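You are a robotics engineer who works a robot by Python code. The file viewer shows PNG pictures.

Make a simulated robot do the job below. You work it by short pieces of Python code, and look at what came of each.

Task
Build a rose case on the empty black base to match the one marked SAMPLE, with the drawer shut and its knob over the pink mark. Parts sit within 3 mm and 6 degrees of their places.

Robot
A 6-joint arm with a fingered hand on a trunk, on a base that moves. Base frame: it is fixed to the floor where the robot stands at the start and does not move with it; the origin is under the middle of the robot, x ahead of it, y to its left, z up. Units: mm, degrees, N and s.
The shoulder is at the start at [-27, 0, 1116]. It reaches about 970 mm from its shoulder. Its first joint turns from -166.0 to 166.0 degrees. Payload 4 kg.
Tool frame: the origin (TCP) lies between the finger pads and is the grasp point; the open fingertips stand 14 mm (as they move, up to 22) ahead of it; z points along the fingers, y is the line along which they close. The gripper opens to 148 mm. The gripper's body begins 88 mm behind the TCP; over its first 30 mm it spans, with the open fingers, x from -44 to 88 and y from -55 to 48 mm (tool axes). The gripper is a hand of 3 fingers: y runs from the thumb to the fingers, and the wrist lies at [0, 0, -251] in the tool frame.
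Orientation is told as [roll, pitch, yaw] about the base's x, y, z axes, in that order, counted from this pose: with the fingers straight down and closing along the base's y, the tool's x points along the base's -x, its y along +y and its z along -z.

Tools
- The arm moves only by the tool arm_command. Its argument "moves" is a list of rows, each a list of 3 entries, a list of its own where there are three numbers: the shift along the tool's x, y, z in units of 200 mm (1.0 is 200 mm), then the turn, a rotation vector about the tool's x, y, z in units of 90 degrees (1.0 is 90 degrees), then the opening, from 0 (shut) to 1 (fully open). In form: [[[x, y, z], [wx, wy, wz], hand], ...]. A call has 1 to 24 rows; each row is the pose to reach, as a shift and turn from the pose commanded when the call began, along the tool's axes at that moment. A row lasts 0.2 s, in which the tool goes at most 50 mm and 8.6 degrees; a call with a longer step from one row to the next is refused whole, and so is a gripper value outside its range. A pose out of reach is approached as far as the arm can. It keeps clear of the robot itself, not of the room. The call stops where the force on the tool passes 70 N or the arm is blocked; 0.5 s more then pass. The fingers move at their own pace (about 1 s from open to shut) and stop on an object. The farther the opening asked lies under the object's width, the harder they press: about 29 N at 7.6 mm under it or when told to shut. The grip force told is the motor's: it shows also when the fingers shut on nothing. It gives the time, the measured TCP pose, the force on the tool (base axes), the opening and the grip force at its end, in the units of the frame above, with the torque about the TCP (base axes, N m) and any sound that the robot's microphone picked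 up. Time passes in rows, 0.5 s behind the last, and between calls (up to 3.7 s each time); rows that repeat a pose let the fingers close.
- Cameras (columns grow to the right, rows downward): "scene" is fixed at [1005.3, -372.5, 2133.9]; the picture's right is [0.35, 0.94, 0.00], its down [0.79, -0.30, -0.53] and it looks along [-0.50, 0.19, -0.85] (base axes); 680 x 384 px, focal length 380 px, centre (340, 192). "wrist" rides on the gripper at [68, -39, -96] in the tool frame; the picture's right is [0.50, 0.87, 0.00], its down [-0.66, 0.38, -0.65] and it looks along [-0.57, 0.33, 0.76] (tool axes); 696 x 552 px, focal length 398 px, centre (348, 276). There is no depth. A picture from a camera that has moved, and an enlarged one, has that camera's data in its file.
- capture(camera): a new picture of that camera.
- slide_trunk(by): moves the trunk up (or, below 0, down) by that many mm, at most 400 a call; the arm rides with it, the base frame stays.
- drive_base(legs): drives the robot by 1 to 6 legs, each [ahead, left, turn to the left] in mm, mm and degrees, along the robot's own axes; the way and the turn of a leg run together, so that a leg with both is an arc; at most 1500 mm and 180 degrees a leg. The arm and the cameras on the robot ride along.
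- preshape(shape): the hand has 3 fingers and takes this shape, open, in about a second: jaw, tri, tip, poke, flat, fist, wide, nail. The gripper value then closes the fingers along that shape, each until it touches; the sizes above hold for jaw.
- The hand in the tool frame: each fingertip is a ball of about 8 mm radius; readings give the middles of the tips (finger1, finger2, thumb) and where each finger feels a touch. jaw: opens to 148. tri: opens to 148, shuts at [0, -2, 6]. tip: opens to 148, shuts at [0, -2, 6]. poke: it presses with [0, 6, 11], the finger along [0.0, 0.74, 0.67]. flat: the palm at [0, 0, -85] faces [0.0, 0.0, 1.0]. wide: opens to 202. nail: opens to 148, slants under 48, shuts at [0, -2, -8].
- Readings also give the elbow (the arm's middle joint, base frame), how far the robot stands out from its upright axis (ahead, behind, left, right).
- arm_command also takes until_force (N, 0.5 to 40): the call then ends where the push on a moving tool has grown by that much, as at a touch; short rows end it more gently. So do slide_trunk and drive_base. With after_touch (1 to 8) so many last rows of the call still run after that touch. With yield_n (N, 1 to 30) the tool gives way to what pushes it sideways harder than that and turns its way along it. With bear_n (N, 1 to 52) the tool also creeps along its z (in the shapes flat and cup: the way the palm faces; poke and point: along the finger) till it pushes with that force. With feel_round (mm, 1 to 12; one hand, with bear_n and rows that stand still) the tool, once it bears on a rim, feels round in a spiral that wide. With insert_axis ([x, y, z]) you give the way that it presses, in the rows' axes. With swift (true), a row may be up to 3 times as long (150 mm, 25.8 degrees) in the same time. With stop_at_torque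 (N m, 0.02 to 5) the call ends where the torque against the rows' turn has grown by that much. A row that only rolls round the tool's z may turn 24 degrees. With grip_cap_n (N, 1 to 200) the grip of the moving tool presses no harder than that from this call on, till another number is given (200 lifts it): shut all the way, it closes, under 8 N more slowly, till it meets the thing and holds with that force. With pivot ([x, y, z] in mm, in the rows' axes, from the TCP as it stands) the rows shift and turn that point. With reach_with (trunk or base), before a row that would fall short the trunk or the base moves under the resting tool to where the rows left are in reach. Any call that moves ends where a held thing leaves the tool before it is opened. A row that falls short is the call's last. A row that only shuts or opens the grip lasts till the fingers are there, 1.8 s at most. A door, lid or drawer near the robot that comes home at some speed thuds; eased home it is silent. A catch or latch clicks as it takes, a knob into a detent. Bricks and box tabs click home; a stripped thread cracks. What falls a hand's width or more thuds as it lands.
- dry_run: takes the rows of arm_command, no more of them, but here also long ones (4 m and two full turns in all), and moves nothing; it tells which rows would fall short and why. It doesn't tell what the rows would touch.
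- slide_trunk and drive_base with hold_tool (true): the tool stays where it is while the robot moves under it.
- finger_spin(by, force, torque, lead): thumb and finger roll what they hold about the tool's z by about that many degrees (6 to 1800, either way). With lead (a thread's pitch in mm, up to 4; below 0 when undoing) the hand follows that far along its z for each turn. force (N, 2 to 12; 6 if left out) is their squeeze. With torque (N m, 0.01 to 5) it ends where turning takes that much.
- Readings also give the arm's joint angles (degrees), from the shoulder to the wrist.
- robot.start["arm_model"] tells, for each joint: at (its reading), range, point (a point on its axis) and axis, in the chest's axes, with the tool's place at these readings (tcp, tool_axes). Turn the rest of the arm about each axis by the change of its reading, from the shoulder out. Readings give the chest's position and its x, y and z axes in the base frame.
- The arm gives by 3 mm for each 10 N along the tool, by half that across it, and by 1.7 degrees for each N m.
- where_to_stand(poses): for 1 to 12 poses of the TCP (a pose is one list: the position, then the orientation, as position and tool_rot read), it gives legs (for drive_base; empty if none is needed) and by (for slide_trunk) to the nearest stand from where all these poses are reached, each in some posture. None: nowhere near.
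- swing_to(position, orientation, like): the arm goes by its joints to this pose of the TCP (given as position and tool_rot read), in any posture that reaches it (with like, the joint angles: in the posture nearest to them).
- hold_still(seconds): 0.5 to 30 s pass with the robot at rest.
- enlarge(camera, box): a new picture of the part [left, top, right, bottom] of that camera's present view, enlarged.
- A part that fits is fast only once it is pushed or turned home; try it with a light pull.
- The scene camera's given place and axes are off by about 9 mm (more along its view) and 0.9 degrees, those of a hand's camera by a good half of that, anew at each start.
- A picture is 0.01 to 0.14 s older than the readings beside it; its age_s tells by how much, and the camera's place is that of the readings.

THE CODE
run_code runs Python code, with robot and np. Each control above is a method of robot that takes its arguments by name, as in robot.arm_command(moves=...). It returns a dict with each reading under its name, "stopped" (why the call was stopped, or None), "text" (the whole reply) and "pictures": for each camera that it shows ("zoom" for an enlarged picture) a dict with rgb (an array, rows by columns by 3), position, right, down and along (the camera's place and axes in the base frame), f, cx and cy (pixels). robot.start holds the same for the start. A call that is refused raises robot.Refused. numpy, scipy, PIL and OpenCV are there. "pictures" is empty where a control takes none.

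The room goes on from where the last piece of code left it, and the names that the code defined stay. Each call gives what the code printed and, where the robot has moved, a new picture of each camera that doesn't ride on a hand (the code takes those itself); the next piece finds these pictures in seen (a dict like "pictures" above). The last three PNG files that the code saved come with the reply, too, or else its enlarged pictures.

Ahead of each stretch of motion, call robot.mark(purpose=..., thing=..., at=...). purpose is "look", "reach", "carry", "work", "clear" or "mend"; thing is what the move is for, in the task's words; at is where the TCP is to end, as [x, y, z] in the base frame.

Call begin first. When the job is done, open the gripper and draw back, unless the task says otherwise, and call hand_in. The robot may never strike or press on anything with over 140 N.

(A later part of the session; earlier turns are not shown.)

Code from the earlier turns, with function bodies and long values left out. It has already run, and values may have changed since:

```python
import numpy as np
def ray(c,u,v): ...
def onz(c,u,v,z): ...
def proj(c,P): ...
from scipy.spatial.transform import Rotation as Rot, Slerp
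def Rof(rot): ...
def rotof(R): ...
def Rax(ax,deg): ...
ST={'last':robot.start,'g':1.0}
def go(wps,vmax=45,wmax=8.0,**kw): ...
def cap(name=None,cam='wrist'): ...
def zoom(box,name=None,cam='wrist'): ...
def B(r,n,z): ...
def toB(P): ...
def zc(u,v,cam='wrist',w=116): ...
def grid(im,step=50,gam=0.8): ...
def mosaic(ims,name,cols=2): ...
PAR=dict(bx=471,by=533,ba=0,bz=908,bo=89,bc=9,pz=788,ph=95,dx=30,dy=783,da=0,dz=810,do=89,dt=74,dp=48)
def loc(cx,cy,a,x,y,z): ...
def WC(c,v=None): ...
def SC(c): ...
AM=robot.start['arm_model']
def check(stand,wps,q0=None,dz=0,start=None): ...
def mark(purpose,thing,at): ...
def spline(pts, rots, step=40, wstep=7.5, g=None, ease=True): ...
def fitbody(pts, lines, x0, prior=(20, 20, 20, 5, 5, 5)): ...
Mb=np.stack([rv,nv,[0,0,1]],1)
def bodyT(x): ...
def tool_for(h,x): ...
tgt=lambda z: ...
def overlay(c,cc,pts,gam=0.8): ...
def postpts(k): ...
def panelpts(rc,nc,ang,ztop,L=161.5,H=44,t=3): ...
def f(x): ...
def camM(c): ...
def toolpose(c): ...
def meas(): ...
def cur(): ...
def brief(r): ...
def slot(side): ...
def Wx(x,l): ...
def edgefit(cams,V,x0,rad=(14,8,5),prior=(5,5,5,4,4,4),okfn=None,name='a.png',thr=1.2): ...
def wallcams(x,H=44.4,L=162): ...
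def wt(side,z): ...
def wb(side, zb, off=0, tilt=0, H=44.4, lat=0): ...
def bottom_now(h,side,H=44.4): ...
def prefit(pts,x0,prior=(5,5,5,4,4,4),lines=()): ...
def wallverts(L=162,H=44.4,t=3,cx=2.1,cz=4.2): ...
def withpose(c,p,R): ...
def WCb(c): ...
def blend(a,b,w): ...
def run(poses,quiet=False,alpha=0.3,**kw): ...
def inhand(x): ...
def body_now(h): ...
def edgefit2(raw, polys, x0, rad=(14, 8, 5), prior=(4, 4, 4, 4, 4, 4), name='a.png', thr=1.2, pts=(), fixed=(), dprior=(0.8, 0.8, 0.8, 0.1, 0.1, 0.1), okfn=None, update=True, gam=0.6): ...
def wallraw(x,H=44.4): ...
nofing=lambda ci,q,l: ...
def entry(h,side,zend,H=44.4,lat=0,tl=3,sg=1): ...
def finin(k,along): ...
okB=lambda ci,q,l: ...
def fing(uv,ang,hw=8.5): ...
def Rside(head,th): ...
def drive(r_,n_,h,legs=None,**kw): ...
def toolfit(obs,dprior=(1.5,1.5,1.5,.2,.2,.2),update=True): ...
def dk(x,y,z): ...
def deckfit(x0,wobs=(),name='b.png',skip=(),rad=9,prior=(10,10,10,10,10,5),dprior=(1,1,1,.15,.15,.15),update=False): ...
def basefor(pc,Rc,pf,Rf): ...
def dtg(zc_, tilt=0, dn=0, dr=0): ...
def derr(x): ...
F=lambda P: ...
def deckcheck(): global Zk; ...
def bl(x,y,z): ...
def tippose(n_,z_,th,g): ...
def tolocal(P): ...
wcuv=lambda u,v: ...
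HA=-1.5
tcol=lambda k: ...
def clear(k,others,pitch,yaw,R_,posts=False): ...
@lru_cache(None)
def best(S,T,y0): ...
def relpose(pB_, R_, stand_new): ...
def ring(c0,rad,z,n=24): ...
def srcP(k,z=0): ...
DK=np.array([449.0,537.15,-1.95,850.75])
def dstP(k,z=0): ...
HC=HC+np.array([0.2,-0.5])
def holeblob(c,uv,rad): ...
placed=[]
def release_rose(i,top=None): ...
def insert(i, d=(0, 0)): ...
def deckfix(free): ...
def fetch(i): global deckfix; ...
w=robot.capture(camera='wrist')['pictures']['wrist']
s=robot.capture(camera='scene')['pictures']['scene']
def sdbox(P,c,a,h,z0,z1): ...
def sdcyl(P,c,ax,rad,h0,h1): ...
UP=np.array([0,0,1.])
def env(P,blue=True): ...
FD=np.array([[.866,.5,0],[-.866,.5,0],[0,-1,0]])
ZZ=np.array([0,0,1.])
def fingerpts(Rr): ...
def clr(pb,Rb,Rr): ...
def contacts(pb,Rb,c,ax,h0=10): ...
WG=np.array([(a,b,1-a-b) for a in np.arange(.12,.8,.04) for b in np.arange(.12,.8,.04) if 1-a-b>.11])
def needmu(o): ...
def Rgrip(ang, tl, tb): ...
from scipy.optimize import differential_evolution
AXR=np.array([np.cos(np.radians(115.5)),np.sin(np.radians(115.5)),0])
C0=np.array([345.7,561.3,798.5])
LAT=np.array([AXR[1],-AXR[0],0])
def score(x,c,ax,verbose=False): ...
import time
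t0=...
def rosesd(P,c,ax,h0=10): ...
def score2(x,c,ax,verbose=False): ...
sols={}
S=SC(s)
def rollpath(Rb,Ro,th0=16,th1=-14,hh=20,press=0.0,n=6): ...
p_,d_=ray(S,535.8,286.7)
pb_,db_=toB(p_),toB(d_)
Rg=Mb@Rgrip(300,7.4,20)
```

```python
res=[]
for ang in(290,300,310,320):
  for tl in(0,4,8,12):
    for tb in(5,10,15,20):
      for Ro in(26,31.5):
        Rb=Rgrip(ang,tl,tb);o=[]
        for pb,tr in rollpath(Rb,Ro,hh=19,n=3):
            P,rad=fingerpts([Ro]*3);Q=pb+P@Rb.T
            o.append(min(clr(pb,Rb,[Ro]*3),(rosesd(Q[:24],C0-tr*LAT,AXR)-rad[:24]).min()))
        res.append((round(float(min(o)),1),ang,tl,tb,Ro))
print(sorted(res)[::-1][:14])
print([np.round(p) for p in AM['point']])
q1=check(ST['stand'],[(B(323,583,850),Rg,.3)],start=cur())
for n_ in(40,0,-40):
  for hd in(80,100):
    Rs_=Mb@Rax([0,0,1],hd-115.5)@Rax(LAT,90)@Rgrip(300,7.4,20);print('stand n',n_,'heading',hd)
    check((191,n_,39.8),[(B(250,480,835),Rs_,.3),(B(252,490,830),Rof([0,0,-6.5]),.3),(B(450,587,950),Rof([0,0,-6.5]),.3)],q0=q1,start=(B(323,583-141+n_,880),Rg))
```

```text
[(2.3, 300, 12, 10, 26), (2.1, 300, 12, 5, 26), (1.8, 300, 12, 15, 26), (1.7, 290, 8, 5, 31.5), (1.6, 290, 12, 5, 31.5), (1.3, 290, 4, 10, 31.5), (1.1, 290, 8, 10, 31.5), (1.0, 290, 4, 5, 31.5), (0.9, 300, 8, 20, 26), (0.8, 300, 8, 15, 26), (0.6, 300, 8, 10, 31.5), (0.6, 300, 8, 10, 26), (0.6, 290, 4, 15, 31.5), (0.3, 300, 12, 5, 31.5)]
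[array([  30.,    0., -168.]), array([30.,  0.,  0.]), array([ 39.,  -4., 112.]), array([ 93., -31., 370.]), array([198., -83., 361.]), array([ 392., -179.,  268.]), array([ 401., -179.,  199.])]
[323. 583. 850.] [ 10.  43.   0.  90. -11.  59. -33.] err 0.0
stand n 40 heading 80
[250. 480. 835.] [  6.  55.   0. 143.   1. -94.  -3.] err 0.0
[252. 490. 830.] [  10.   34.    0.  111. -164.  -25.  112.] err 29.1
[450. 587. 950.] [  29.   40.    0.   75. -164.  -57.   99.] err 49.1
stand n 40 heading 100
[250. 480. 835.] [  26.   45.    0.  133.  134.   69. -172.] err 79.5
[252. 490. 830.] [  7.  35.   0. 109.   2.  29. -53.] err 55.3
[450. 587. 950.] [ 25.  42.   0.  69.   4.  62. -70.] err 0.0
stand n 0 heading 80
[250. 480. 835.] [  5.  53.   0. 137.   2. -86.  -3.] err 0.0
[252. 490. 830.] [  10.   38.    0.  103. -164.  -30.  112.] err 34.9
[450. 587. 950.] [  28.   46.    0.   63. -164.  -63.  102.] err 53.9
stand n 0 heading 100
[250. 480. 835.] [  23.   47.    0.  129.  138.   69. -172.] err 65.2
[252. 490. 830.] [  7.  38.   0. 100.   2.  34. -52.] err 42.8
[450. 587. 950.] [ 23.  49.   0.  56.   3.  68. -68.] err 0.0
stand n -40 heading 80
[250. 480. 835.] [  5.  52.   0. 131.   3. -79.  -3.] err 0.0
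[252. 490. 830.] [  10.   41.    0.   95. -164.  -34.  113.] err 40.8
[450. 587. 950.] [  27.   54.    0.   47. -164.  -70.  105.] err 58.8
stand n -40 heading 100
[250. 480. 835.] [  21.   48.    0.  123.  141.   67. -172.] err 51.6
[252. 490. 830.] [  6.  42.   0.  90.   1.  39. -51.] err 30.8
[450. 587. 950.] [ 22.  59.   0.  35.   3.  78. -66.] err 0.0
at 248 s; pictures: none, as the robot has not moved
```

```python
def sc3(x,v=False):
    ang,tl,tb,Ro,hh=x;Rb=Rgrip(ang,tl,tb);o=[];P,rad=fingerpts([Ro]*3)
    for pb,tr in rollpath(Rb,Ro,th0=15,th1=-14,hh=hh,n=3):
        Q=pb+P@Rb.T;o.append((clr(pb,Rb,[Ro]*3),(rosesd(Q[:24],C0-tr*LAT,AXR)-rad[:24]).min()))
    if v: print(x.round(1),np.round(o,1).tolist())
    return -np.min(o)+.01*(abs(ang-300)+abs(tl-7.4)+abs(tb-20))
for sd in(1,2):
    s_=differential_evolution(sc3,[(275,325),(0,30),(0,30),(16,32),(18,24)],maxiter=40,popsize=10,seed=sd,polish=False,tol=1e-3);sc3(s_.x,True)
XR=s_.x
```

```text
[298.1  20.4   0.4  19.6  24. ] [[7.8, 7.8], [12.8, 8.6], [7.9, 10.5]]
[298.   20.5   0.1  19.6  24. ] [[7.8, 7.9], [12.8, 8.7], [7.9, 10.6]]
at 248 s; pictures: none, as the robot has not moved
```

```python
Rrb=Rgrip(298,18,4);Rr_=Mb@Rrb;Ro=19.6;g_=(Ro-8)/74
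rp=rollpath(Rrb,Ro,th0=15,th1=-14,hh=22.5,n=6);p0b=rp[0][0];print(p0b,sc3(np.array([298,18,4,Ro,22.5]),True))
p,R=cur();rows=spline([p,Mb@(p0b+[-3,0,75]),Mb@(p0b+[0,0,16])],[R,Rr_,Rr_],40,7,[ST['g'],g_,g_])
print([round(clr(toB(a),Mb.T@b,[Ro]*3),1) for a,b,_ in rows])
assert min(clr(toB(a),Mb.T@b,[Ro]*3) for a,b,_ in rows)>5
mark('mend','red rose',Mb@p0b);r=run(rows);print(r['fingertips'])
w1=cap();c1=WCb(w1)
def rosewire(c,ax):
    l=np.cross(ax,UP);l/=np.linalg.norm(l);u=np.cross(l,ax);P=[]
    for h,rad,n in[(-12,3.7,8),(0,8.4,12),(10,17,20),(36,17,20)]:
        P+=[Mb@(c+h*ax+rad*(np.cos(a)*l+np.sin(a)*u)) for a in np.linspace(0,2*np.pi,n,endpoint=False)]
    return P
u,v=proj(c1,Mb@(C0+15*AXR));Z1=zc(u,v,w=280);z1=WCb(Z1)
mosaic([overlay(w1,c1,rosewire(C0,AXR),.7),overlay(Z1,z1,rosewire(C0,AXR),.6)],'a.png')
```

```text
[298.   18.    4.   19.6  22.5] [[5.9, 6.1], [13.8, 7.1], [8.5, 9.3]]
[331.44 601.97 824.31] -5.64024089302959
[np.float64(44.7), np.float64(34.8), np.float64(20.1), np.float64(12.2), np.float64(8.7), np.float64(7.2), np.float64(5.9)]
  track err [-0.76 -1.23 -0.02] [-0.01  0.24 -0.02]
t 249.8 B [331.2 600.7 840.3] rot [-12.2, -13.7, -20.6] F [-0.8  0.8  0.2] T [ 0.   -0.03  0.  ] w 22.0 ff 0.1 J [6.6, 37.5, 0.0, 102.7, -29.2, 37.4, -10.7] 
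[[15.4, 9.6, 5.9], [-16.9, 10.0, 5.8], [0.0, -19.1, 6.5]]
at 250 s; pictures: scene, a.png
```

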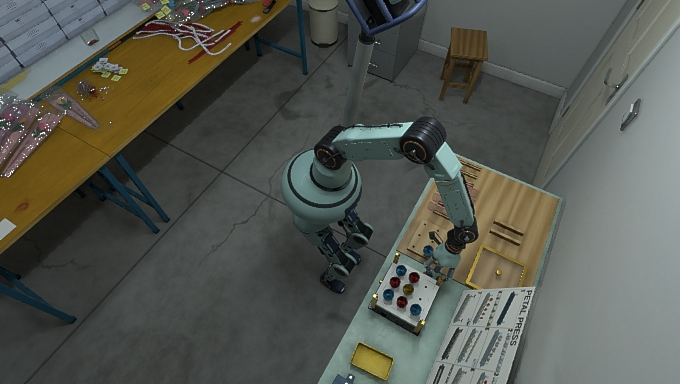

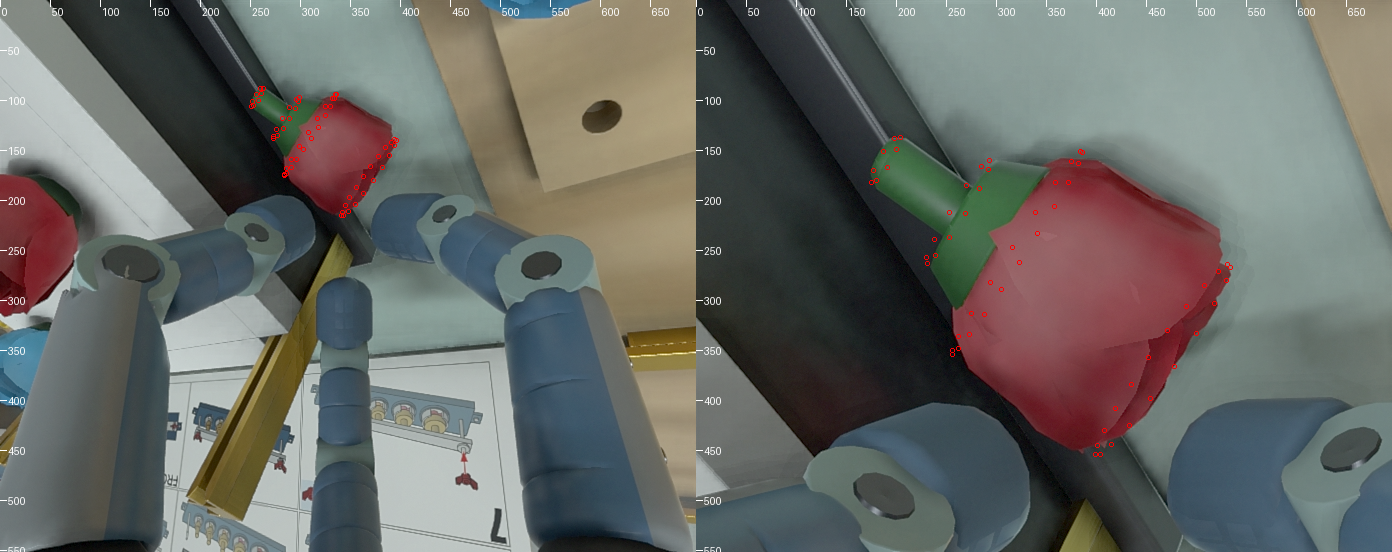

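```python
r=go([(Mb@(p0b+[0,0,5]),Rr_,g_,11),(Mb@(p0b-[0,0,4]),Rr_,g_,2.3)],until_force=1.8);print(r['text']);print(toB(cur()[0])-p0b)
w1=cap();c1=WCb(w1);u,v=proj(c1,Mb@(C0+15*AXR));Z1=zc(u,v,w=280);z1=WCb(Z1)
mosaic([overlay(w1,c1,rosewire(C0,AXR),.7),overlay(Z1,z1,rosewire(C0,AXR),.6)],'a.png')
```

```text
t 251.5 B [332.  602.  825.8] rot [-12.2, -13.7, -20.6] F [-0.   0.3  1.6] T [-0.01  0.02  0.  ] w 22.2 ff 0.0 J [6.5, 39.2, 0.0, 102.3, -30.1, 36.2, -9.6] STOP stopped in row 6: the force on the tool changed by as much as was asked; the commanded pose now lies on the row's line, as far along as the tool got
    {'touch': [None, None, [4.6, -20.8, 15.1]]}
t: 251.5
position: [674.6, 132.6, 825.8]
tool_rot: [-12.2, -13.7, -20.6]
wrist_force: [0.2, 0.2, 1.6]
torque: [0.01, 0.02, 0.0]
grip_width: 22.2
finger_force: 0.0
shape: jaw
fingertips: [[15.4, 9.6, 5.9], [-16.9, 10.0, 5.8], [0.0, -19.1, 6.5]]
touch: [-, -, [4.6, -20.8, 15.1]]
joint angles: [6.5, 39.2, 0.0, 102.3, -30.1, 36.2, -9.6]
elbow: [459.9, 91.7, 1345.5]
joints allow a turn about the tool's z of: [180.0, -160.0]
trunk travel left (down, up): [-267.0, 50.0]
robot x, y, heading: [231.2, -55.5, 39.8]
stands out: [536.0, 284.0, 331.0, 260.0]
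chest position: [188.3, -92.4, 1120.2]
chest axes: [[0.7629, 0.631, -0.1405], [-0.6373, 0.7706, 0.0], [0.1083, 0.0895, 0.9901]]
stops so far: 1
stopped in row 6: the force on the tool changed by as much as was asked; the commanded pose now lies on the row's line, as far along as the tool got
[0.1  0.04 0.93]
at 251 s; pictures: scene, a.png
```

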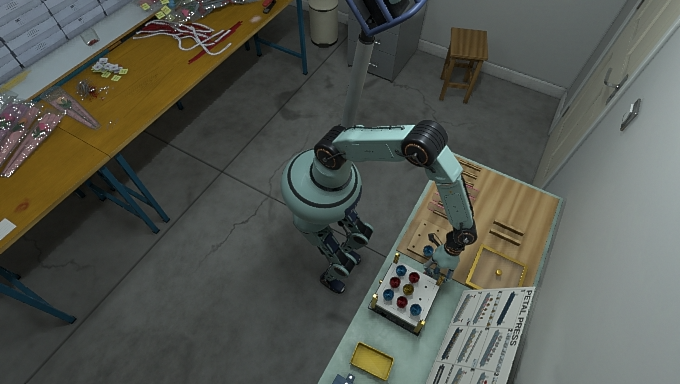

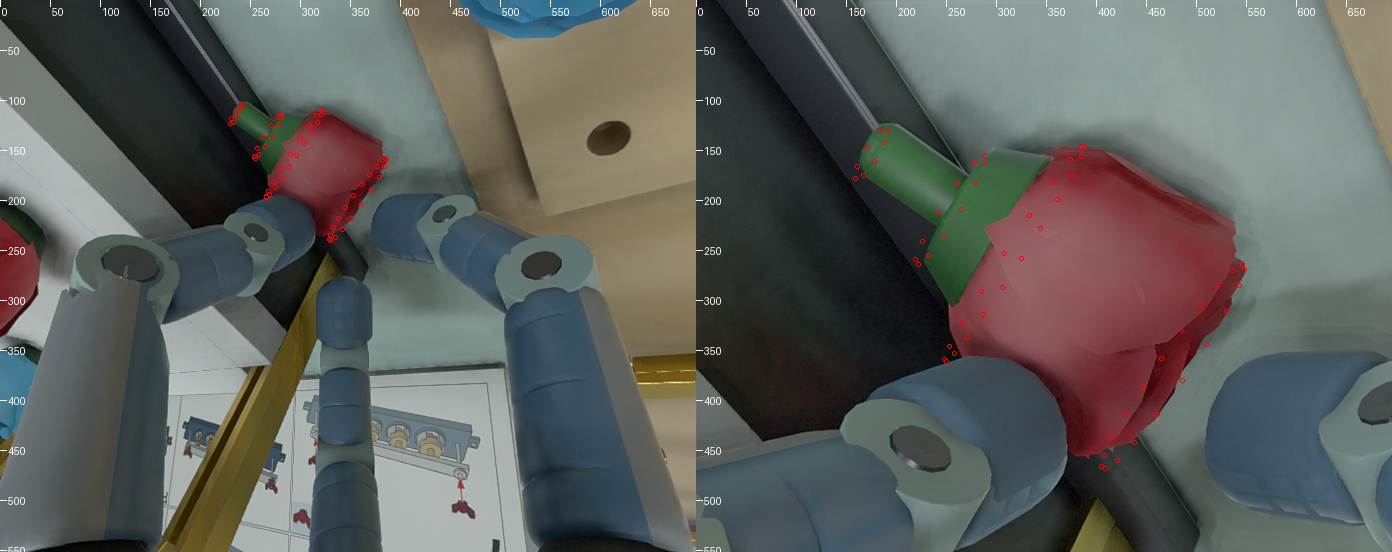

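```python
p,R=cur();tch=toB(p+R@np.array([4.6,-20.8,15.1]))-C0;print('touch lat,h,z',round(tch@LAT,1),round(tch@AXR,1),round(tch[2],1))
rp=rollpath(Rrb,Ro,th0=15,th1=-14,hh=22.5,n=9)
rows=[(p+Mb@(a-rp[0][0])-[0,0,0.9],Rr_,g_) for a,_ in rp[1:]];pe=rows[-1][0]
mark('mend','red rose',pe+[0,0,10]);r=run(rows+[rows[-1]],until_force=12);print(r.get('touch'))
w1=cap();c1=WCb(w1);Cn=C0-13*LAT;u,v=proj(c1,Mb@(Cn+15*AXR));Z1=zc(u,v,w=280);z1=WCb(Z1)
mosaic([overlay(w1,c1,rosewire(Cn,AXR),.7),overlay(Z1,z1,rosewire(Cn,AXR),.6)],'a.png')
```

```text
touch lat,h,z 4.4 19.2 15.6
  track err [-0.45 -0.3   1.52] [ 0.26 -0.32  0.1 ]
t 253.4 B [307.9 590.2 825.6] rot [-12.1, -14.3, -20.5] F [-0.8  0.   0. ] T [-0.02  0.01 -0.03] w 23.4 ff 0.1 J [3.9, 38.1, 0.0, 105.3, -32.2, 35.3, -4.8] 
None
at 253 s; pictures: scene, a.png
```

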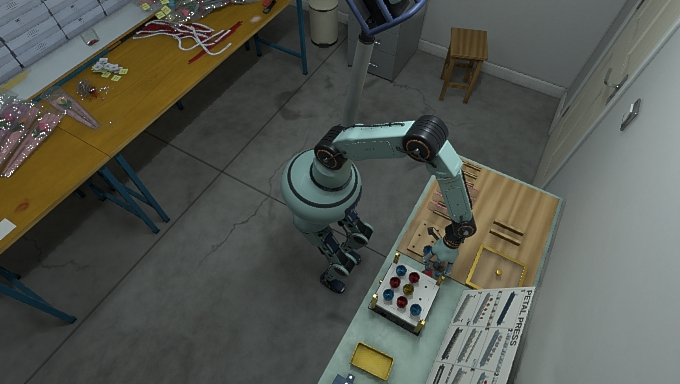

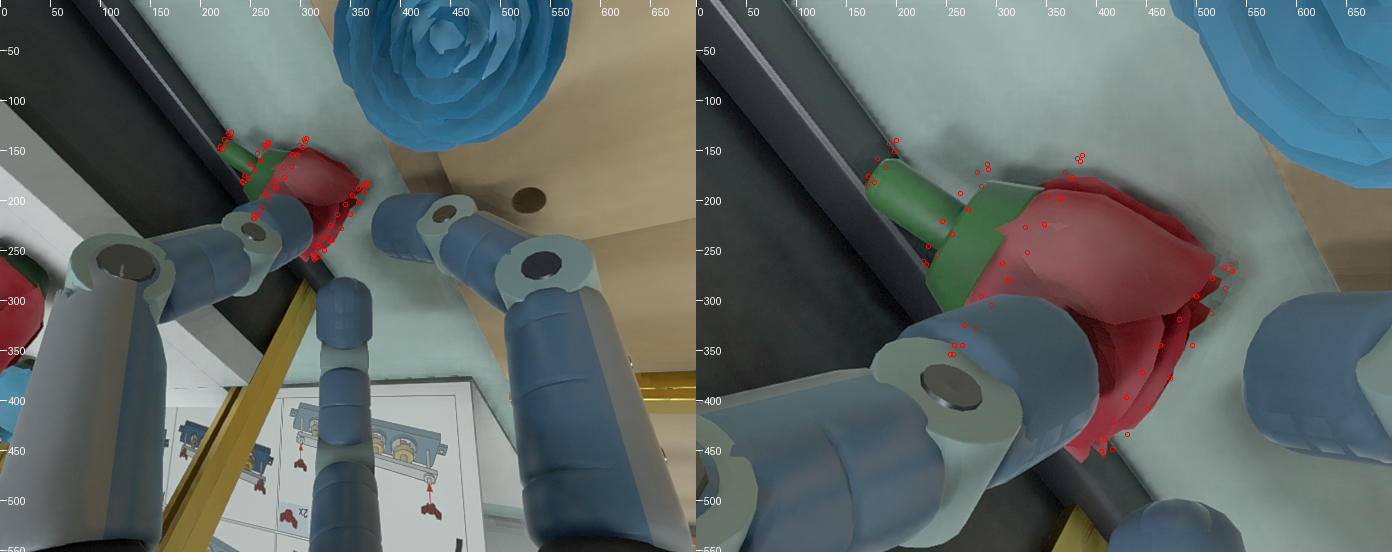

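```python
Z1=zc(275,185,w=170);z1=WCb(Z1)
Cn=C0-9*LAT
mosaic([overlay(Z1,z1,rosewire(Cn,AXR),.6),grid(Z1['rgb'],gam=.6)],'a.png')
Sz=zoom([405,255,455,283],None,'scene');overlay(Sz,SC(Sz),rosewire(Cn,AXR),.7).save('b.png')
print(toB(z1['position']))
for roll in(9,):
    c=C0-roll*LAT
    s_=differential_evolution(score2,[(-8,8),(-4,12),(2,14),(280,320),(-5,30),(10,45)],args=(c,AXR),maxiter=50,popsize=10,seed=2,polish=False,tol=1e-3)
    print(roll,round(s_.fun));score2(s_.x,c,AXR,True);sols[roll]=s_.x
```

```text
[237.52 530.45 909.34]
9 26
   10 R [27.   27.   26.75] cone 26 h [36, 36, 10] dz [3, 2, 17]
   6 R [27.  27.  30.5] cone 24 h [36, 36, 6] dz [3, 2, 17]
   14 R [27.   27.   22.75] cone 22 h [36, 36, 12] dz [3, 2, 12]
   s R [20.75 20.25 25.75] cone 26 h [31, 32, 9] dz [4, 3, 13]
x [ -3.8   8.4   9.  299.5   8.9  19.7] Ro 31.5 clear 3.1 tau 22 [325.1 584.1 813.1]
at 253 s; pictures: a.png, b.png
```

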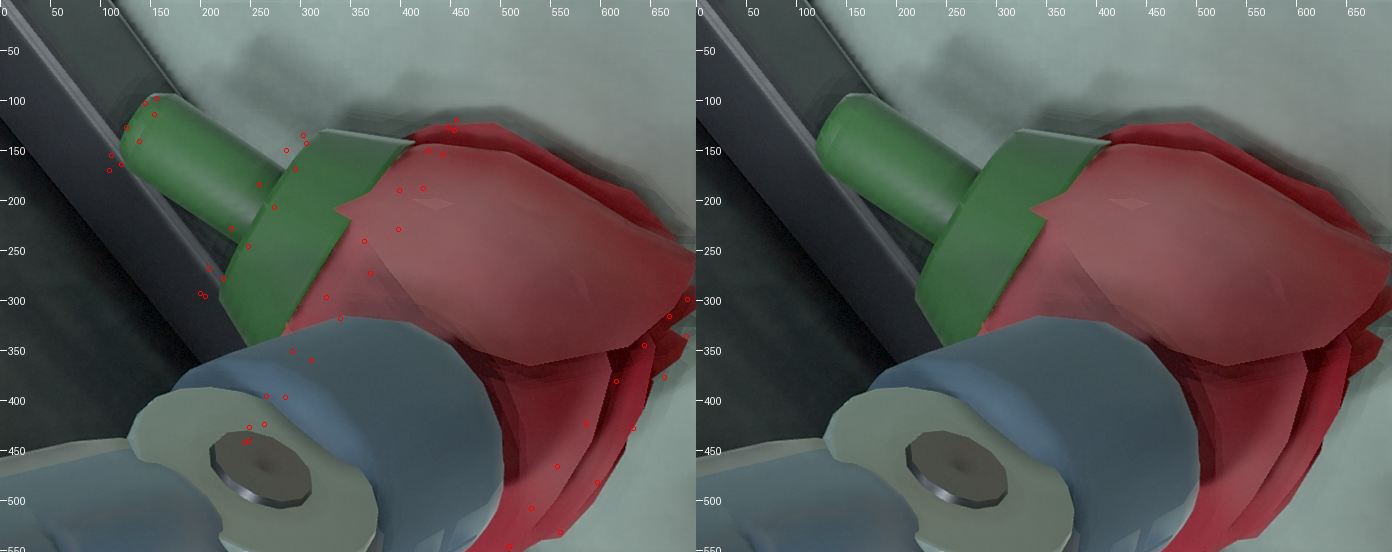

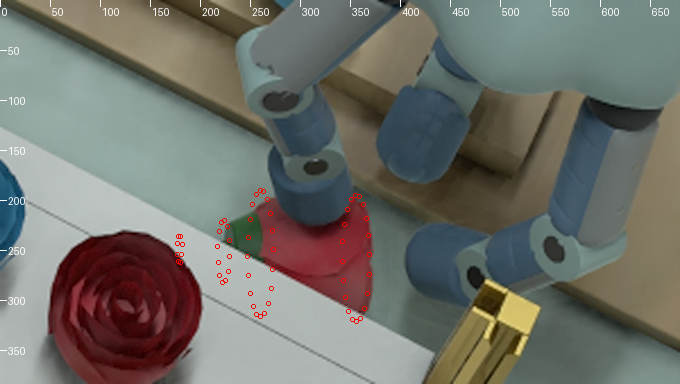

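```python
Cn=C0-9.5*LAT;xg=np.array([-3.6,8.2,8.6,299.5,8.9,19.7]);score2(xg,Cn,AXR,True)
Rgb=Rgrip(*xg[3:]);Rg=Mb@Rgb;pgb=Cn+18*AXR+xg[:3]-6*Rgb[:,2];gO=(32.5-8)/74
p,R=cur();pb=toB(p)
rows=spline([p,p+[0,0,10],Mb@(pgb+[-6,3,28]),Mb@(pgb+[-1,1,14])],[R,R,Rg,Rg],14,5,[ST['g'],ST['g'],gO,gO])+[(Mb@(pgb+[-.5,.5,8]),Rg,gO)]
def chk(rows,c=None,ax=None):
    o=[]
    for a,b,g in rows:
        Rr=8+74*g;P,rad=fingerpts([Rr]*3);Q=toB(a)+P@(Mb.T@b).T
        o.append((round(float((env(Q)-rad).min()),1),None if c is None else round(float((rosesd(Q,c,ax)-rad).min()),1)))
    print(o);return o
o=chk(rows+[(Mb@pgb,Rg,gO)],Cn,AXR)
assert min(k[0] for k in o)>1 and min(k[1] for k in o[1:])>1
mark('mend','red rose',Mb@pgb);r=run(rows,quiet=True);r=go([(Mb@pgb,Rg,gO)],vmax=4,until_force=3);print(r['fingertips'])
w1=cap();c1=WCb(w1);u,v=proj(c1,Mb@(Cn+15*AXR));Z1=zc(u,v,w=280);z1=WCb(Z1)
mosaic([overlay(w1,c1,rosewire(Cn,AXR),.7),overlay(Z1,z1,rosewire(Cn,AXR),.6)],'a.png')
Sz=zoom([405,255,455,283],None,'scene');overlay(Sz,SC(Sz),rosewire(Cn,AXR),.7).save('b.png')
```

```text
10 R [27.25 27.25 26.5 ] cone 25 h [36, 36, 10] dz [3, 2, 17]
   6 R [27.25 27.25 30.5 ] cone 23 h [36, 36, 6] dz [3, 2, 17]
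   14 R [27.25 27.25 23.75] cone 77 h [36, 36, 5] dz [3, 2, 9]
   s R [21.   20.25 25.75] cone 25 h [31, 32, 9] dz [4, 3, 12]
x [ -3.6   8.2   8.6 299.5   8.9  19.7] Ro 31.75 clear 2.5 tau 22 [324.9 583.7 812.7]
[(12.8, 5.5), (18.2, 12.2), (19.4, 15.8), (19.4, 17.5), (14.0, 17.0), (8.3, 15.7), (5.4, 10.6), (4.1, 8.7), (3.6, 6.4), (2.0, 3.6)]
  track err [-0.17  0.54  0.34] [-0.07 -0.03  0.16]
t 256.5 B [324.4 583.9 812.7] rot [-21.6, 2.0, -20.8] F [-0.6  1.   0.5] T [-0.02  0.01  0.02] w 48.3 ff 0.0 J [9.0, 46.7, 0.0, 89.2, -13.0, 55.2, -30.0] 
[[28.1, 16.0, 5.8], [-27.6, 15.6, 5.6], [-0.4, -31.7, 6.9]]
at 257 s; pictures: scene, a.png, b.png
```

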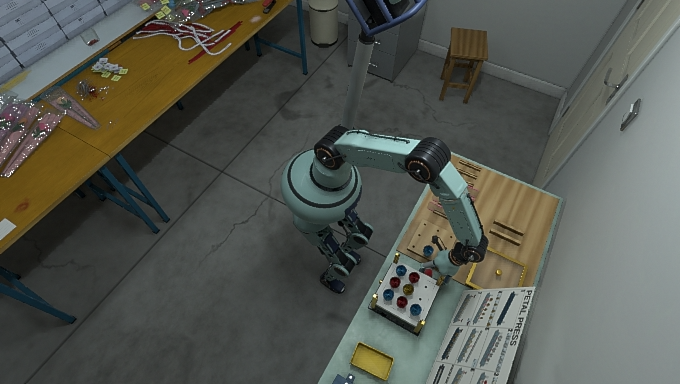

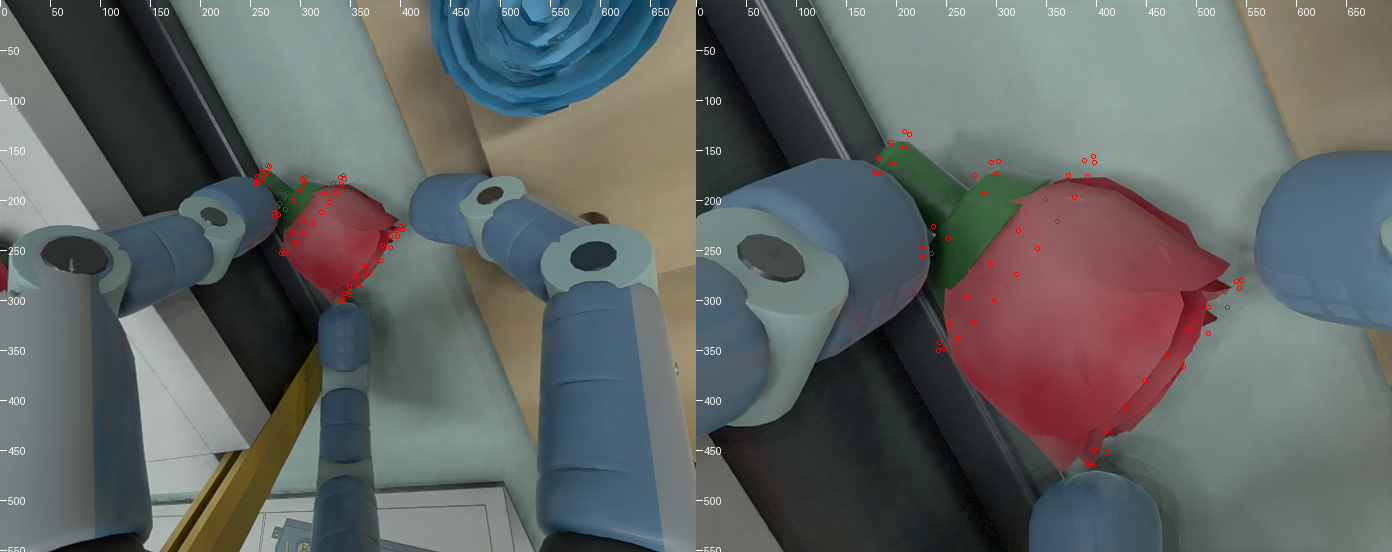

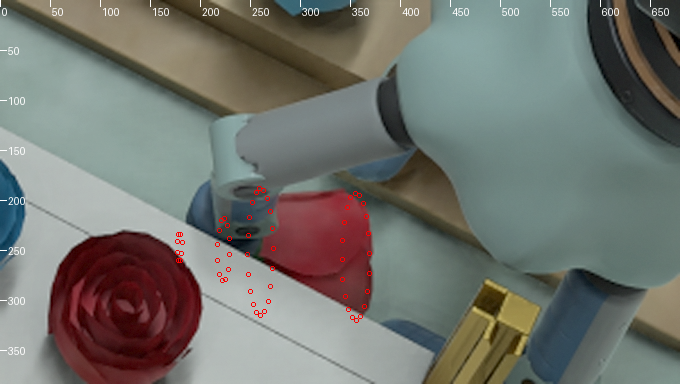

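```python
p,R=cur();pg=p+Mb@(LAT*0.8)
r=run([(pg,Rg,0.28),(pg,Rg,0.25),(pg,Rg,0.22),(pg,Rg,0.15),(pg,Rg,0.0),(pg,Rg,0.0),(pg,Rg,0.0)],grip_cap_n=10);print(r['fingertips'],r.get('touch'))
p,R=cur()
for t in r.get('touch') or []:
    if t: d=toB(p+R@np.array(t))-Cn;print('lat,h,z',round(d@LAT,1),round(d@AXR,1),round(d[2],1))
w1=cap();c1=WCb(w1);Z1=zoom([200,120,480,342]);z1=WCb(Z1)
mosaic([overlay(w1,c1,rosewire(Cn,AXR),.7),overlay(Z1,z1,rosewire(Cn,AXR),.6)],'a.png')
```

```text
track err [-0.55  0.4  -0.05] [-0.1   0.04  0.16]
t 258.4 B [324.5 584.6 812.5] rot [-21.6, 2.0, -20.8] F [-0.4  0.   1.2] T [ 0.    0.04 -0.01] w 32.3 ff 4.6 J [9.1, 46.7, 0.0, 89.0, -13.0, 55.3, -30.1] 
    {'touch': [[16.0, 6.1, 11.3], [-14.0, 5.0, 9.0], [-0.2, -18.6, 7.8]]}
[[17.0, 10.3, 5.2], [-16.7, 10.4, 3.7], [-0.3, -23.6, 4.4]] [[16.0, 6.1, 11.3], [-14.0, 5.0, 9.0], [-0.2, -18.6, 7.8]]
lat,h,z -15.4 30.0 2.1
lat,h,z 14.6 31.7 3.6
lat,h,z 2.5 9.4 13.8
at 258 s; pictures: scene, a.png
```

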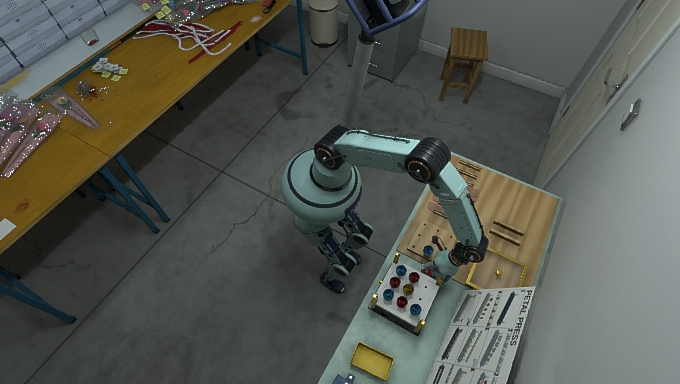

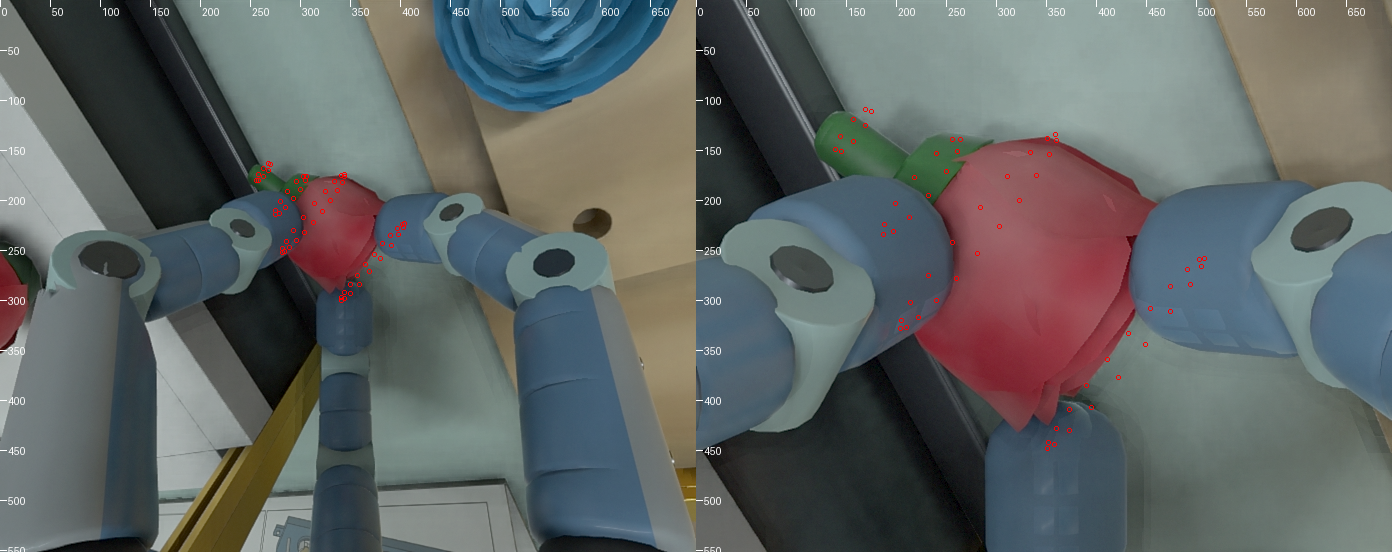

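```python
Zg0=Z1;p,R=cur();mark('mend','red rose',p+Mb@np.array([-4,0,25]))
r=run([(p+Mb@np.array([-.16*z,0,z]),Rg,0.0) for z in(2,5,10,16,22,25)]);print(r['fingertips'])
w1=cap();c1=WCb(w1);Z1=zoom([200,120,480,342]);z1=WCb(Z1)
mosaic([grid(Zg0['rgb'],gam=.6),grid(Z1['rgb'],gam=.6)],'a.png')
Sz=zoom([405,255,455,283],None,'scene');grid(Sz['rgb'],gam=.7).save('b.png')
```

```text
t 259.8 B [323.4 583.3 825.6] rot [-21.6, 2.0, -20.8] F [0.5 0.4 0. ] T [-0.03 -0.01  0.03] w 15.3 ff 0.1 J [9.0, 45.3, 0.0, 89.5, -12.9, 56.2, -30.2] STOP stopped in row 5: the held thing left the tool; the commanded pose is now the measured one
[[13.6, 8.4, 5.4], [-13.2, 8.0, 6.6], [-0.1, -17.2, 5.2]]
at 260 s; pictures: scene, a.png, b.png
```

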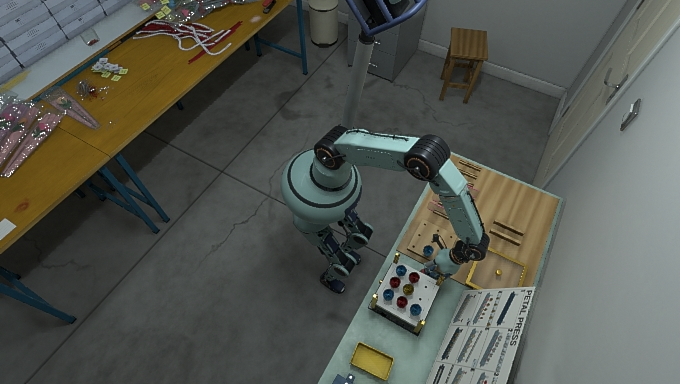

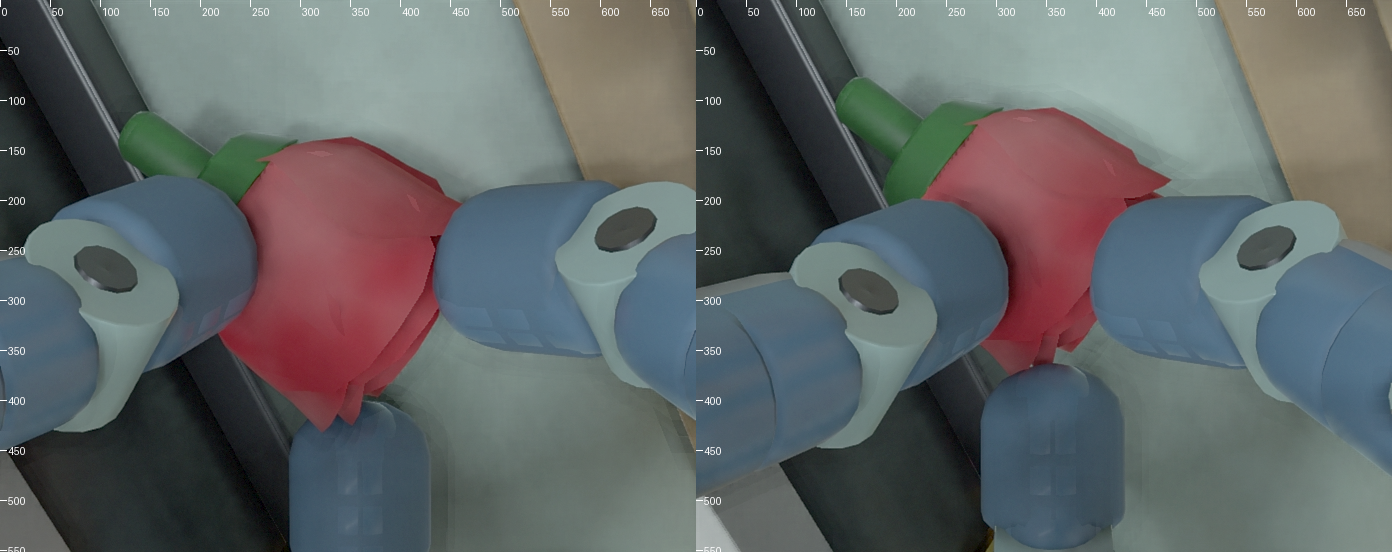

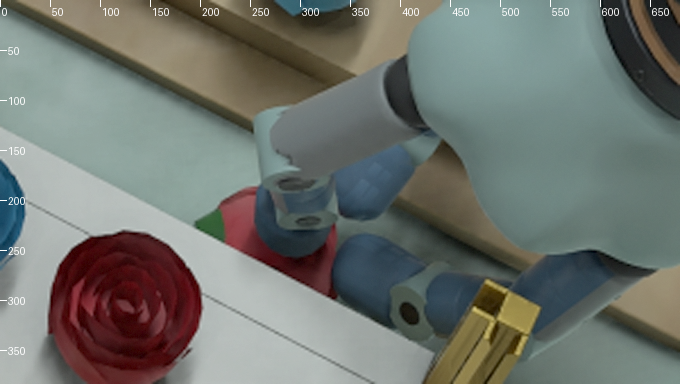

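```python
pg0=(pg+Mb@np.array([-.2,.15,0]),Rg);zg0=WC(withpose(Zg0,*pg0))
tips0=np.array([[17.0,10.3,5.2],[-16.7,10.4,3.7],[-0.3,-23.6,4.4]])
def rosefit(c,tip,sa,sb,top=None,z=797.8):
    T=toB(onz(c,*tip,z));print('tip',T.round(1),'sep',[toB(onz(c,*k,z)).round(1) for k in(sa,sb)])
for t in tips0:
    d=toB(pg0[0]+Rg@t)-Cn;print('ball lat,h,z',round(d@LAT,1),round(d@AXR,1),round(d[2],1))
Z2=zoom([235,130,405,265]);z2=WCb(Z2)
Cm=Cn-4*AXR
mosaic([overlay(Zg0,zg0,rosewire(Cn-2.5*AXR,AXR),.6),overlay(Z2,z2,rosewire(Cm,AXR),.6)],'a.png')
Sz=zoom([405,255,455,283],None,'scene');overlay(Sz,SC(Sz),rosewire(Cm,AXR),.7).save('b.png')
```

```text
ball lat,h,z -16.7 36.1 6.2
ball lat,h,z 16.9 38.9 6.5
ball lat,h,z 3.0 6.1 18.8
at 260 s; pictures: a.png, b.png
```

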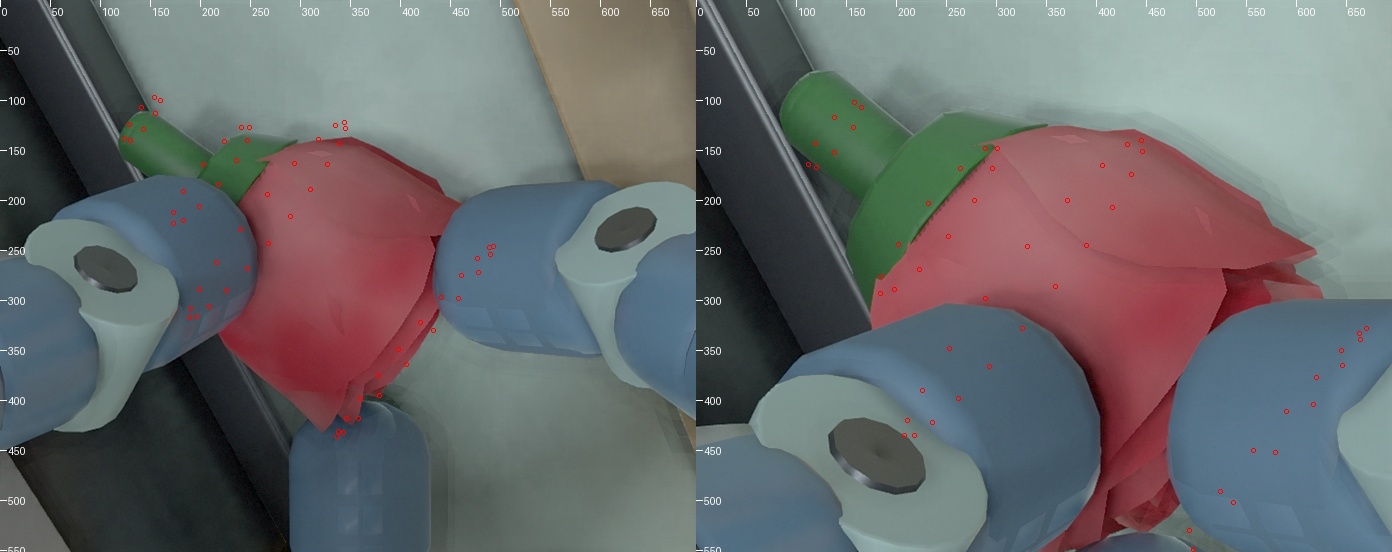

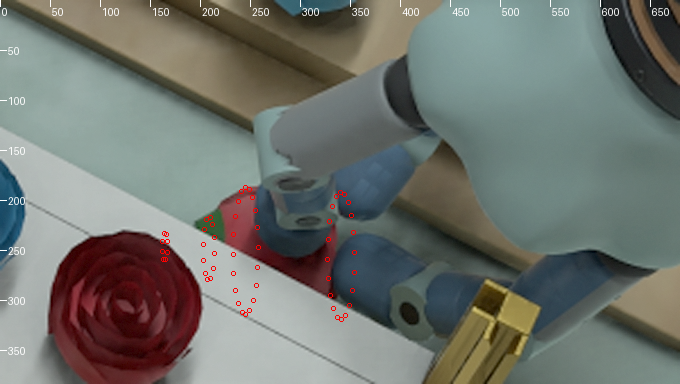

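```python
for zz in(797.8,):
    T=toB(onz(z2,112,101,zz));Sa=toB(onz(z2,256,114,zz));Sb=toB(onz(z2,146,262,zz));Sm=toB(onz(z2,197,182,zz));print(T,Sa,Sb,Sm,np.degrees(np.arctan2(*(Sm-T)[1::-1])))
AX2=np.array([np.cos(np.radians(117)),np.sin(np.radians(117)),0]);C2=Sm.copy()
print('head centre',C2+23.5*AX2)
def rosesd(P,c,ax,h0='b'):
    o=[sdcyl(P,c,ax,3.7,-12,0),sdcyl(P,c,ax,9.5,0,9)]
    if h0=='s': o.append(np.linalg.norm(P-c-22.5*ax,axis=-1)-16.5)
    elif h0=='c': o.append(sdcyl(P,c,ax,16.3,14.5,33))
    else: o.append(sdcyl(P,c,ax,16.3-6,11+6,35-6)-6)
    return np.min(o,0)
def sc4(x,c,ax,v=False,Ro=30,d=0,tmin=28):
    ang,tl,tb,ex,ey=x;Rb=Rgrip(ang,tl,tb);pb=c+23.3*ax+Rb@np.array([ex,ey,-6+d])
    P,rad=fingerpts([Ro]*3);Q=pb+P@Rb.T;e=env(Q)-rad;P2,_=fingerpts([24.5]*3);e2=env(pb+P2@Rb.T)-rad;ro=rosesd(Q,c,ax)-rad
    tau=np.degrees(np.arcsin(-Rb[:,2]@ax))*-1
    tau=np.degrees(np.arcsin(-(Rb[:,2]@ax)))
    cl=min(e.min(),e2.min())
    if v: print(x.round(1),'tau',round(tau),'env f1,f2,th,rest',[round(float(min(e[a:b].min(),e2[a:b].min())),1) for a,b in[(0,12),(12,24),(24,36),(36,99)]],'rose',[round(float(ro[a:b].min()),1) for a,b in[(0,12),(12,24),(24,36)]],pb.round(1))
    return -min(cl,ro[:24].min()-.5,ro[24:36].min()+1.0)+.3*max(0,tmin-tau)
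for d in(0,-2,-4):
  for rng in[(270,330),(225,270),(330,390)]:
    s_=differential_evolution(sc4,[rng,(-5,35),(0,50),(-4,4),(-5,4)],args=(C2,AX2,False,30,d,25),maxiter=40,popsize=10,seed=2,polish=False,tol=1e-3)
    print(d,round(s_.fun,1),end=' ');sc4(s_.x,C2,AX2,True,30,d)
```

```text
[345.14 539.03 797.8 ] [332.97 546.07 797.8 ] [350.35 552.8  797.8 ] [341.45 548.7  797.8 ] 110.8947928938368
head centre [330.78 569.64 797.8 ]
0 0.1 [301.5  10.6  22.7   3.1  -2.3] tau 25 env f1,f2,th,rest [-0.1, -0.1, -0.1, 4.3] rose [6.3, 0.4, -0.5] [328.2 568.4 804.4]
0 5.2 [238.9  34.9  11.3  -0.4  -4.8] tau 25 env f1,f2,th,rest [-5.2, -5.2, -5.2, 13.2] rose [4.5, 2.3, 8.7] [325.5 566.2 802.2]
0 5.3 [359.4  35.   11.4   3.6   1.8] tau 25 env f1,f2,th,rest [-5.1, -5.3, -5.3, 17.3] rose [8.0, 5.0, 2.5] [325.7 566.9 802.2]
-2 -0.5 [301.2  12.2  21.9   2.2  -2.9] tau 25 env f1,f2,th,rest [0.5, 0.6, 0.6, 6.8] rose [5.2, 1.0, 0.5] [328.8 569.  806.3]
-2 4.5 [241.9  34.9  11.4   0.2  -4.9] tau 25 env f1,f2,th,rest [-4.4, -4.5, -4.4, 15.3] rose [5.3, 2.0, 8.9] [324.1 566.6 803.6]
-2 4.5 [361.5  35.    9.9   3.9   2.9] tau 24 env f1,f2,th,rest [-4.1, -4.1, -4.1, 18.7] rose [8.8, 5.8, 1.6] [323.8 566.7 803.3]
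-4 -1.2 [301.   14.   21.    1.2  -3.7] tau 25 env f1,f2,th,rest [1.2, 1.2, 1.3, 9.6] rose [4.2, 1.8, 2.1] [329.2 569.5 808.4]
-4 3.8 [243.2  32.4  12.5   1.7  -5. ] tau 25 env f1,f2,th,rest [-3.8, -3.7, -3.7, 21.3] rose [7.0, 1.0, 9.2] [322.1 567.7 804.8]
-4 3.7 [364.1  34.2  11.6   3.9   3.1] tau 25 env f1,f2,th,rest [-3.5, -3.7, -3.7, 22.4] rose [9.1, 6.1, 1.9] [322.7 567.1 805.1]
at 260 s; pictures: none, as the robot has not moved
```

```python
AX2=np.array([np.cos(np.radians(112.5)),np.sin(np.radians(112.5)),0]);H2=C2+23.3*AX2
def sc5(x,c,ax,v=False,need=1.5):
    ang,tl,tb,ex,ey,d=x;Rb=Rgrip(ang,tl,tb);pb=c+23.3*ax+Rb@np.array([ex,ey,-6+d]);ms=[];RR=[]
    for h0 in('b','s','c'):
        o=contacts(pb,Rb,c,ax,h0)
        if o is None: return 300
        Rc=np.array([k[0] for k in o]);RR.append(Rc);ms.append(needmu(o))
        if v: print('  ',h0,'R',Rc,'cone',round(ms[-1]),'h',[round((k[1]-c)@ax) for k in o],'dz',[round((k[1]-c)[2]) for k in o])
    RB=np.max(RR)+1.0;RA=RB+3.5;pa=pb+[0,0,5]
    P,rad=fingerpts([RA]*3);Q=pa+P@Rb.T;e=env(Q)-rad;P2,_=fingerpts([RB]*3);e2=env(pb+P2@Rb.T)-rad;ro=rosesd(Q,c,ax)-rad
    cl=min(e.min(),e2.min())
    if v: print(x.round(1),'RA',RA,'tau',round(np.degrees(np.arcsin(-(Rb[:,2]@ax)))),'A',[round(float(e[a:b].min()),1) for a,b in[(0,12),(12,24),(24,36),(36,99)]],'B',[round(float(e2[a:b].min()),1) for a,b in[(0,12),(12,24),(24,36),(36,99)]],'rose',[round(float(ro[a:b].min()),1) for a,b in[(0,12),(12,24),(24,36)]],pb.round(1))
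    return .5*np.mean(ms)+.5*max(ms)+5*max(0,need-cl)+1.0*np.ptp(RR[0])
for need in(1,2.5):
  for sd in(1,2):
    s_=differential_evolution(sc5,[(270,325),(-5,35),(15,55),(-4,4),(-4,4),(-10,1)],args=(C2,AX2,False,need),maxiter=50,popsize=10,seed=sd,polish=False,tol=1e-3)
    print(need,round(s_.fun,1));sc5(s_.x,C2,AX2,True,need);sols[(need,sd)]=s_.x
```

```text
1 25.5
   b R [25.25 24.5  24.5 ] cone 22 h [31, 34, 12] dz [-1, -1, 13]
   s R [23.75 23.   24.25] cone 15 h [30, 34, 11] dz [-1, -1, 12]
   c R [26.   25.25 23.25] cone 28 h [33, 33, 12] dz [-1, -1, 11]
[301.2  16.3  27.3  -0.3  -0.1  -5.7] RA 30.5 tau 31 A [2.4, 1.1, 2.2, 11.4] B [1.3, 1.1, 3.8, 11.4] rose [5.0, 5.6, 8.7] [329.7 575.6 807.8]
1 25.6
   b R [26.   25.25 23.  ] cone 20 h [30, 33, 12] dz [-1, -1, 13]
   s R [24.75 23.75 22.5 ] cone 14 h [28, 33, 11] dz [-1, 0, 12]
   c R [26.25 26.25 21.75] cone 25 h [32, 33, 12] dz [-1, -1, 11]
[302.1  18.3  26.9  -0.5  -1.8  -5.4] RA 30.75 tau 32 A [2.3, 1.1, 1.6, 14.3] B [1.0, 0.9, 3.3, 14.3] rose [4.4, 5.3, 9.9] [330.3 574.2 808.4]
2.5 30.2
   b R [24.   23.5  23.75] cone 27 h [31, 34, 12] dz [1, 3, 14]
   s R [22.25 22.25 23.25] cone 22 h [30, 34, 11] dz [1, 3, 12]
   c R [25.  24.  22.5] cone 32 h [33, 33, 12] dz [0, 4, 11]
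[299.7  16.7  19.7   0.1  -0.1  -8.7] RA 29.5 tau 25 A [3.9, 2.8, 4.4, 15.7] B [3.6, 4.7, 6.0, 14.6] rose [5.4, 6.2, 8.0] [328.3 575.  811. ]
2.5 30.3
   b R [24.5  24.   22.75] cone 26 h [31, 34, 12] dz [0, 5, 14]
   s R [22.75 22.5  22.25] cone 23 h [30, 34, 11] dz [1, 4, 12]
   c R [25.25 24.75 21.5 ] cone 31 h [33, 33, 12] dz [0, 5, 12]
[299.1  18.7  18.    0.   -1.   -9. ] RA 29.75 tau 24 A [3.2, 3.0, 5.3, 20.9] B [2.6, 5.1, 6.8, 19.6] rose [5.2, 6.4, 8.5] [328.2 574.  811.7]
at 260 s; pictures: none, as the robot has not moved
```

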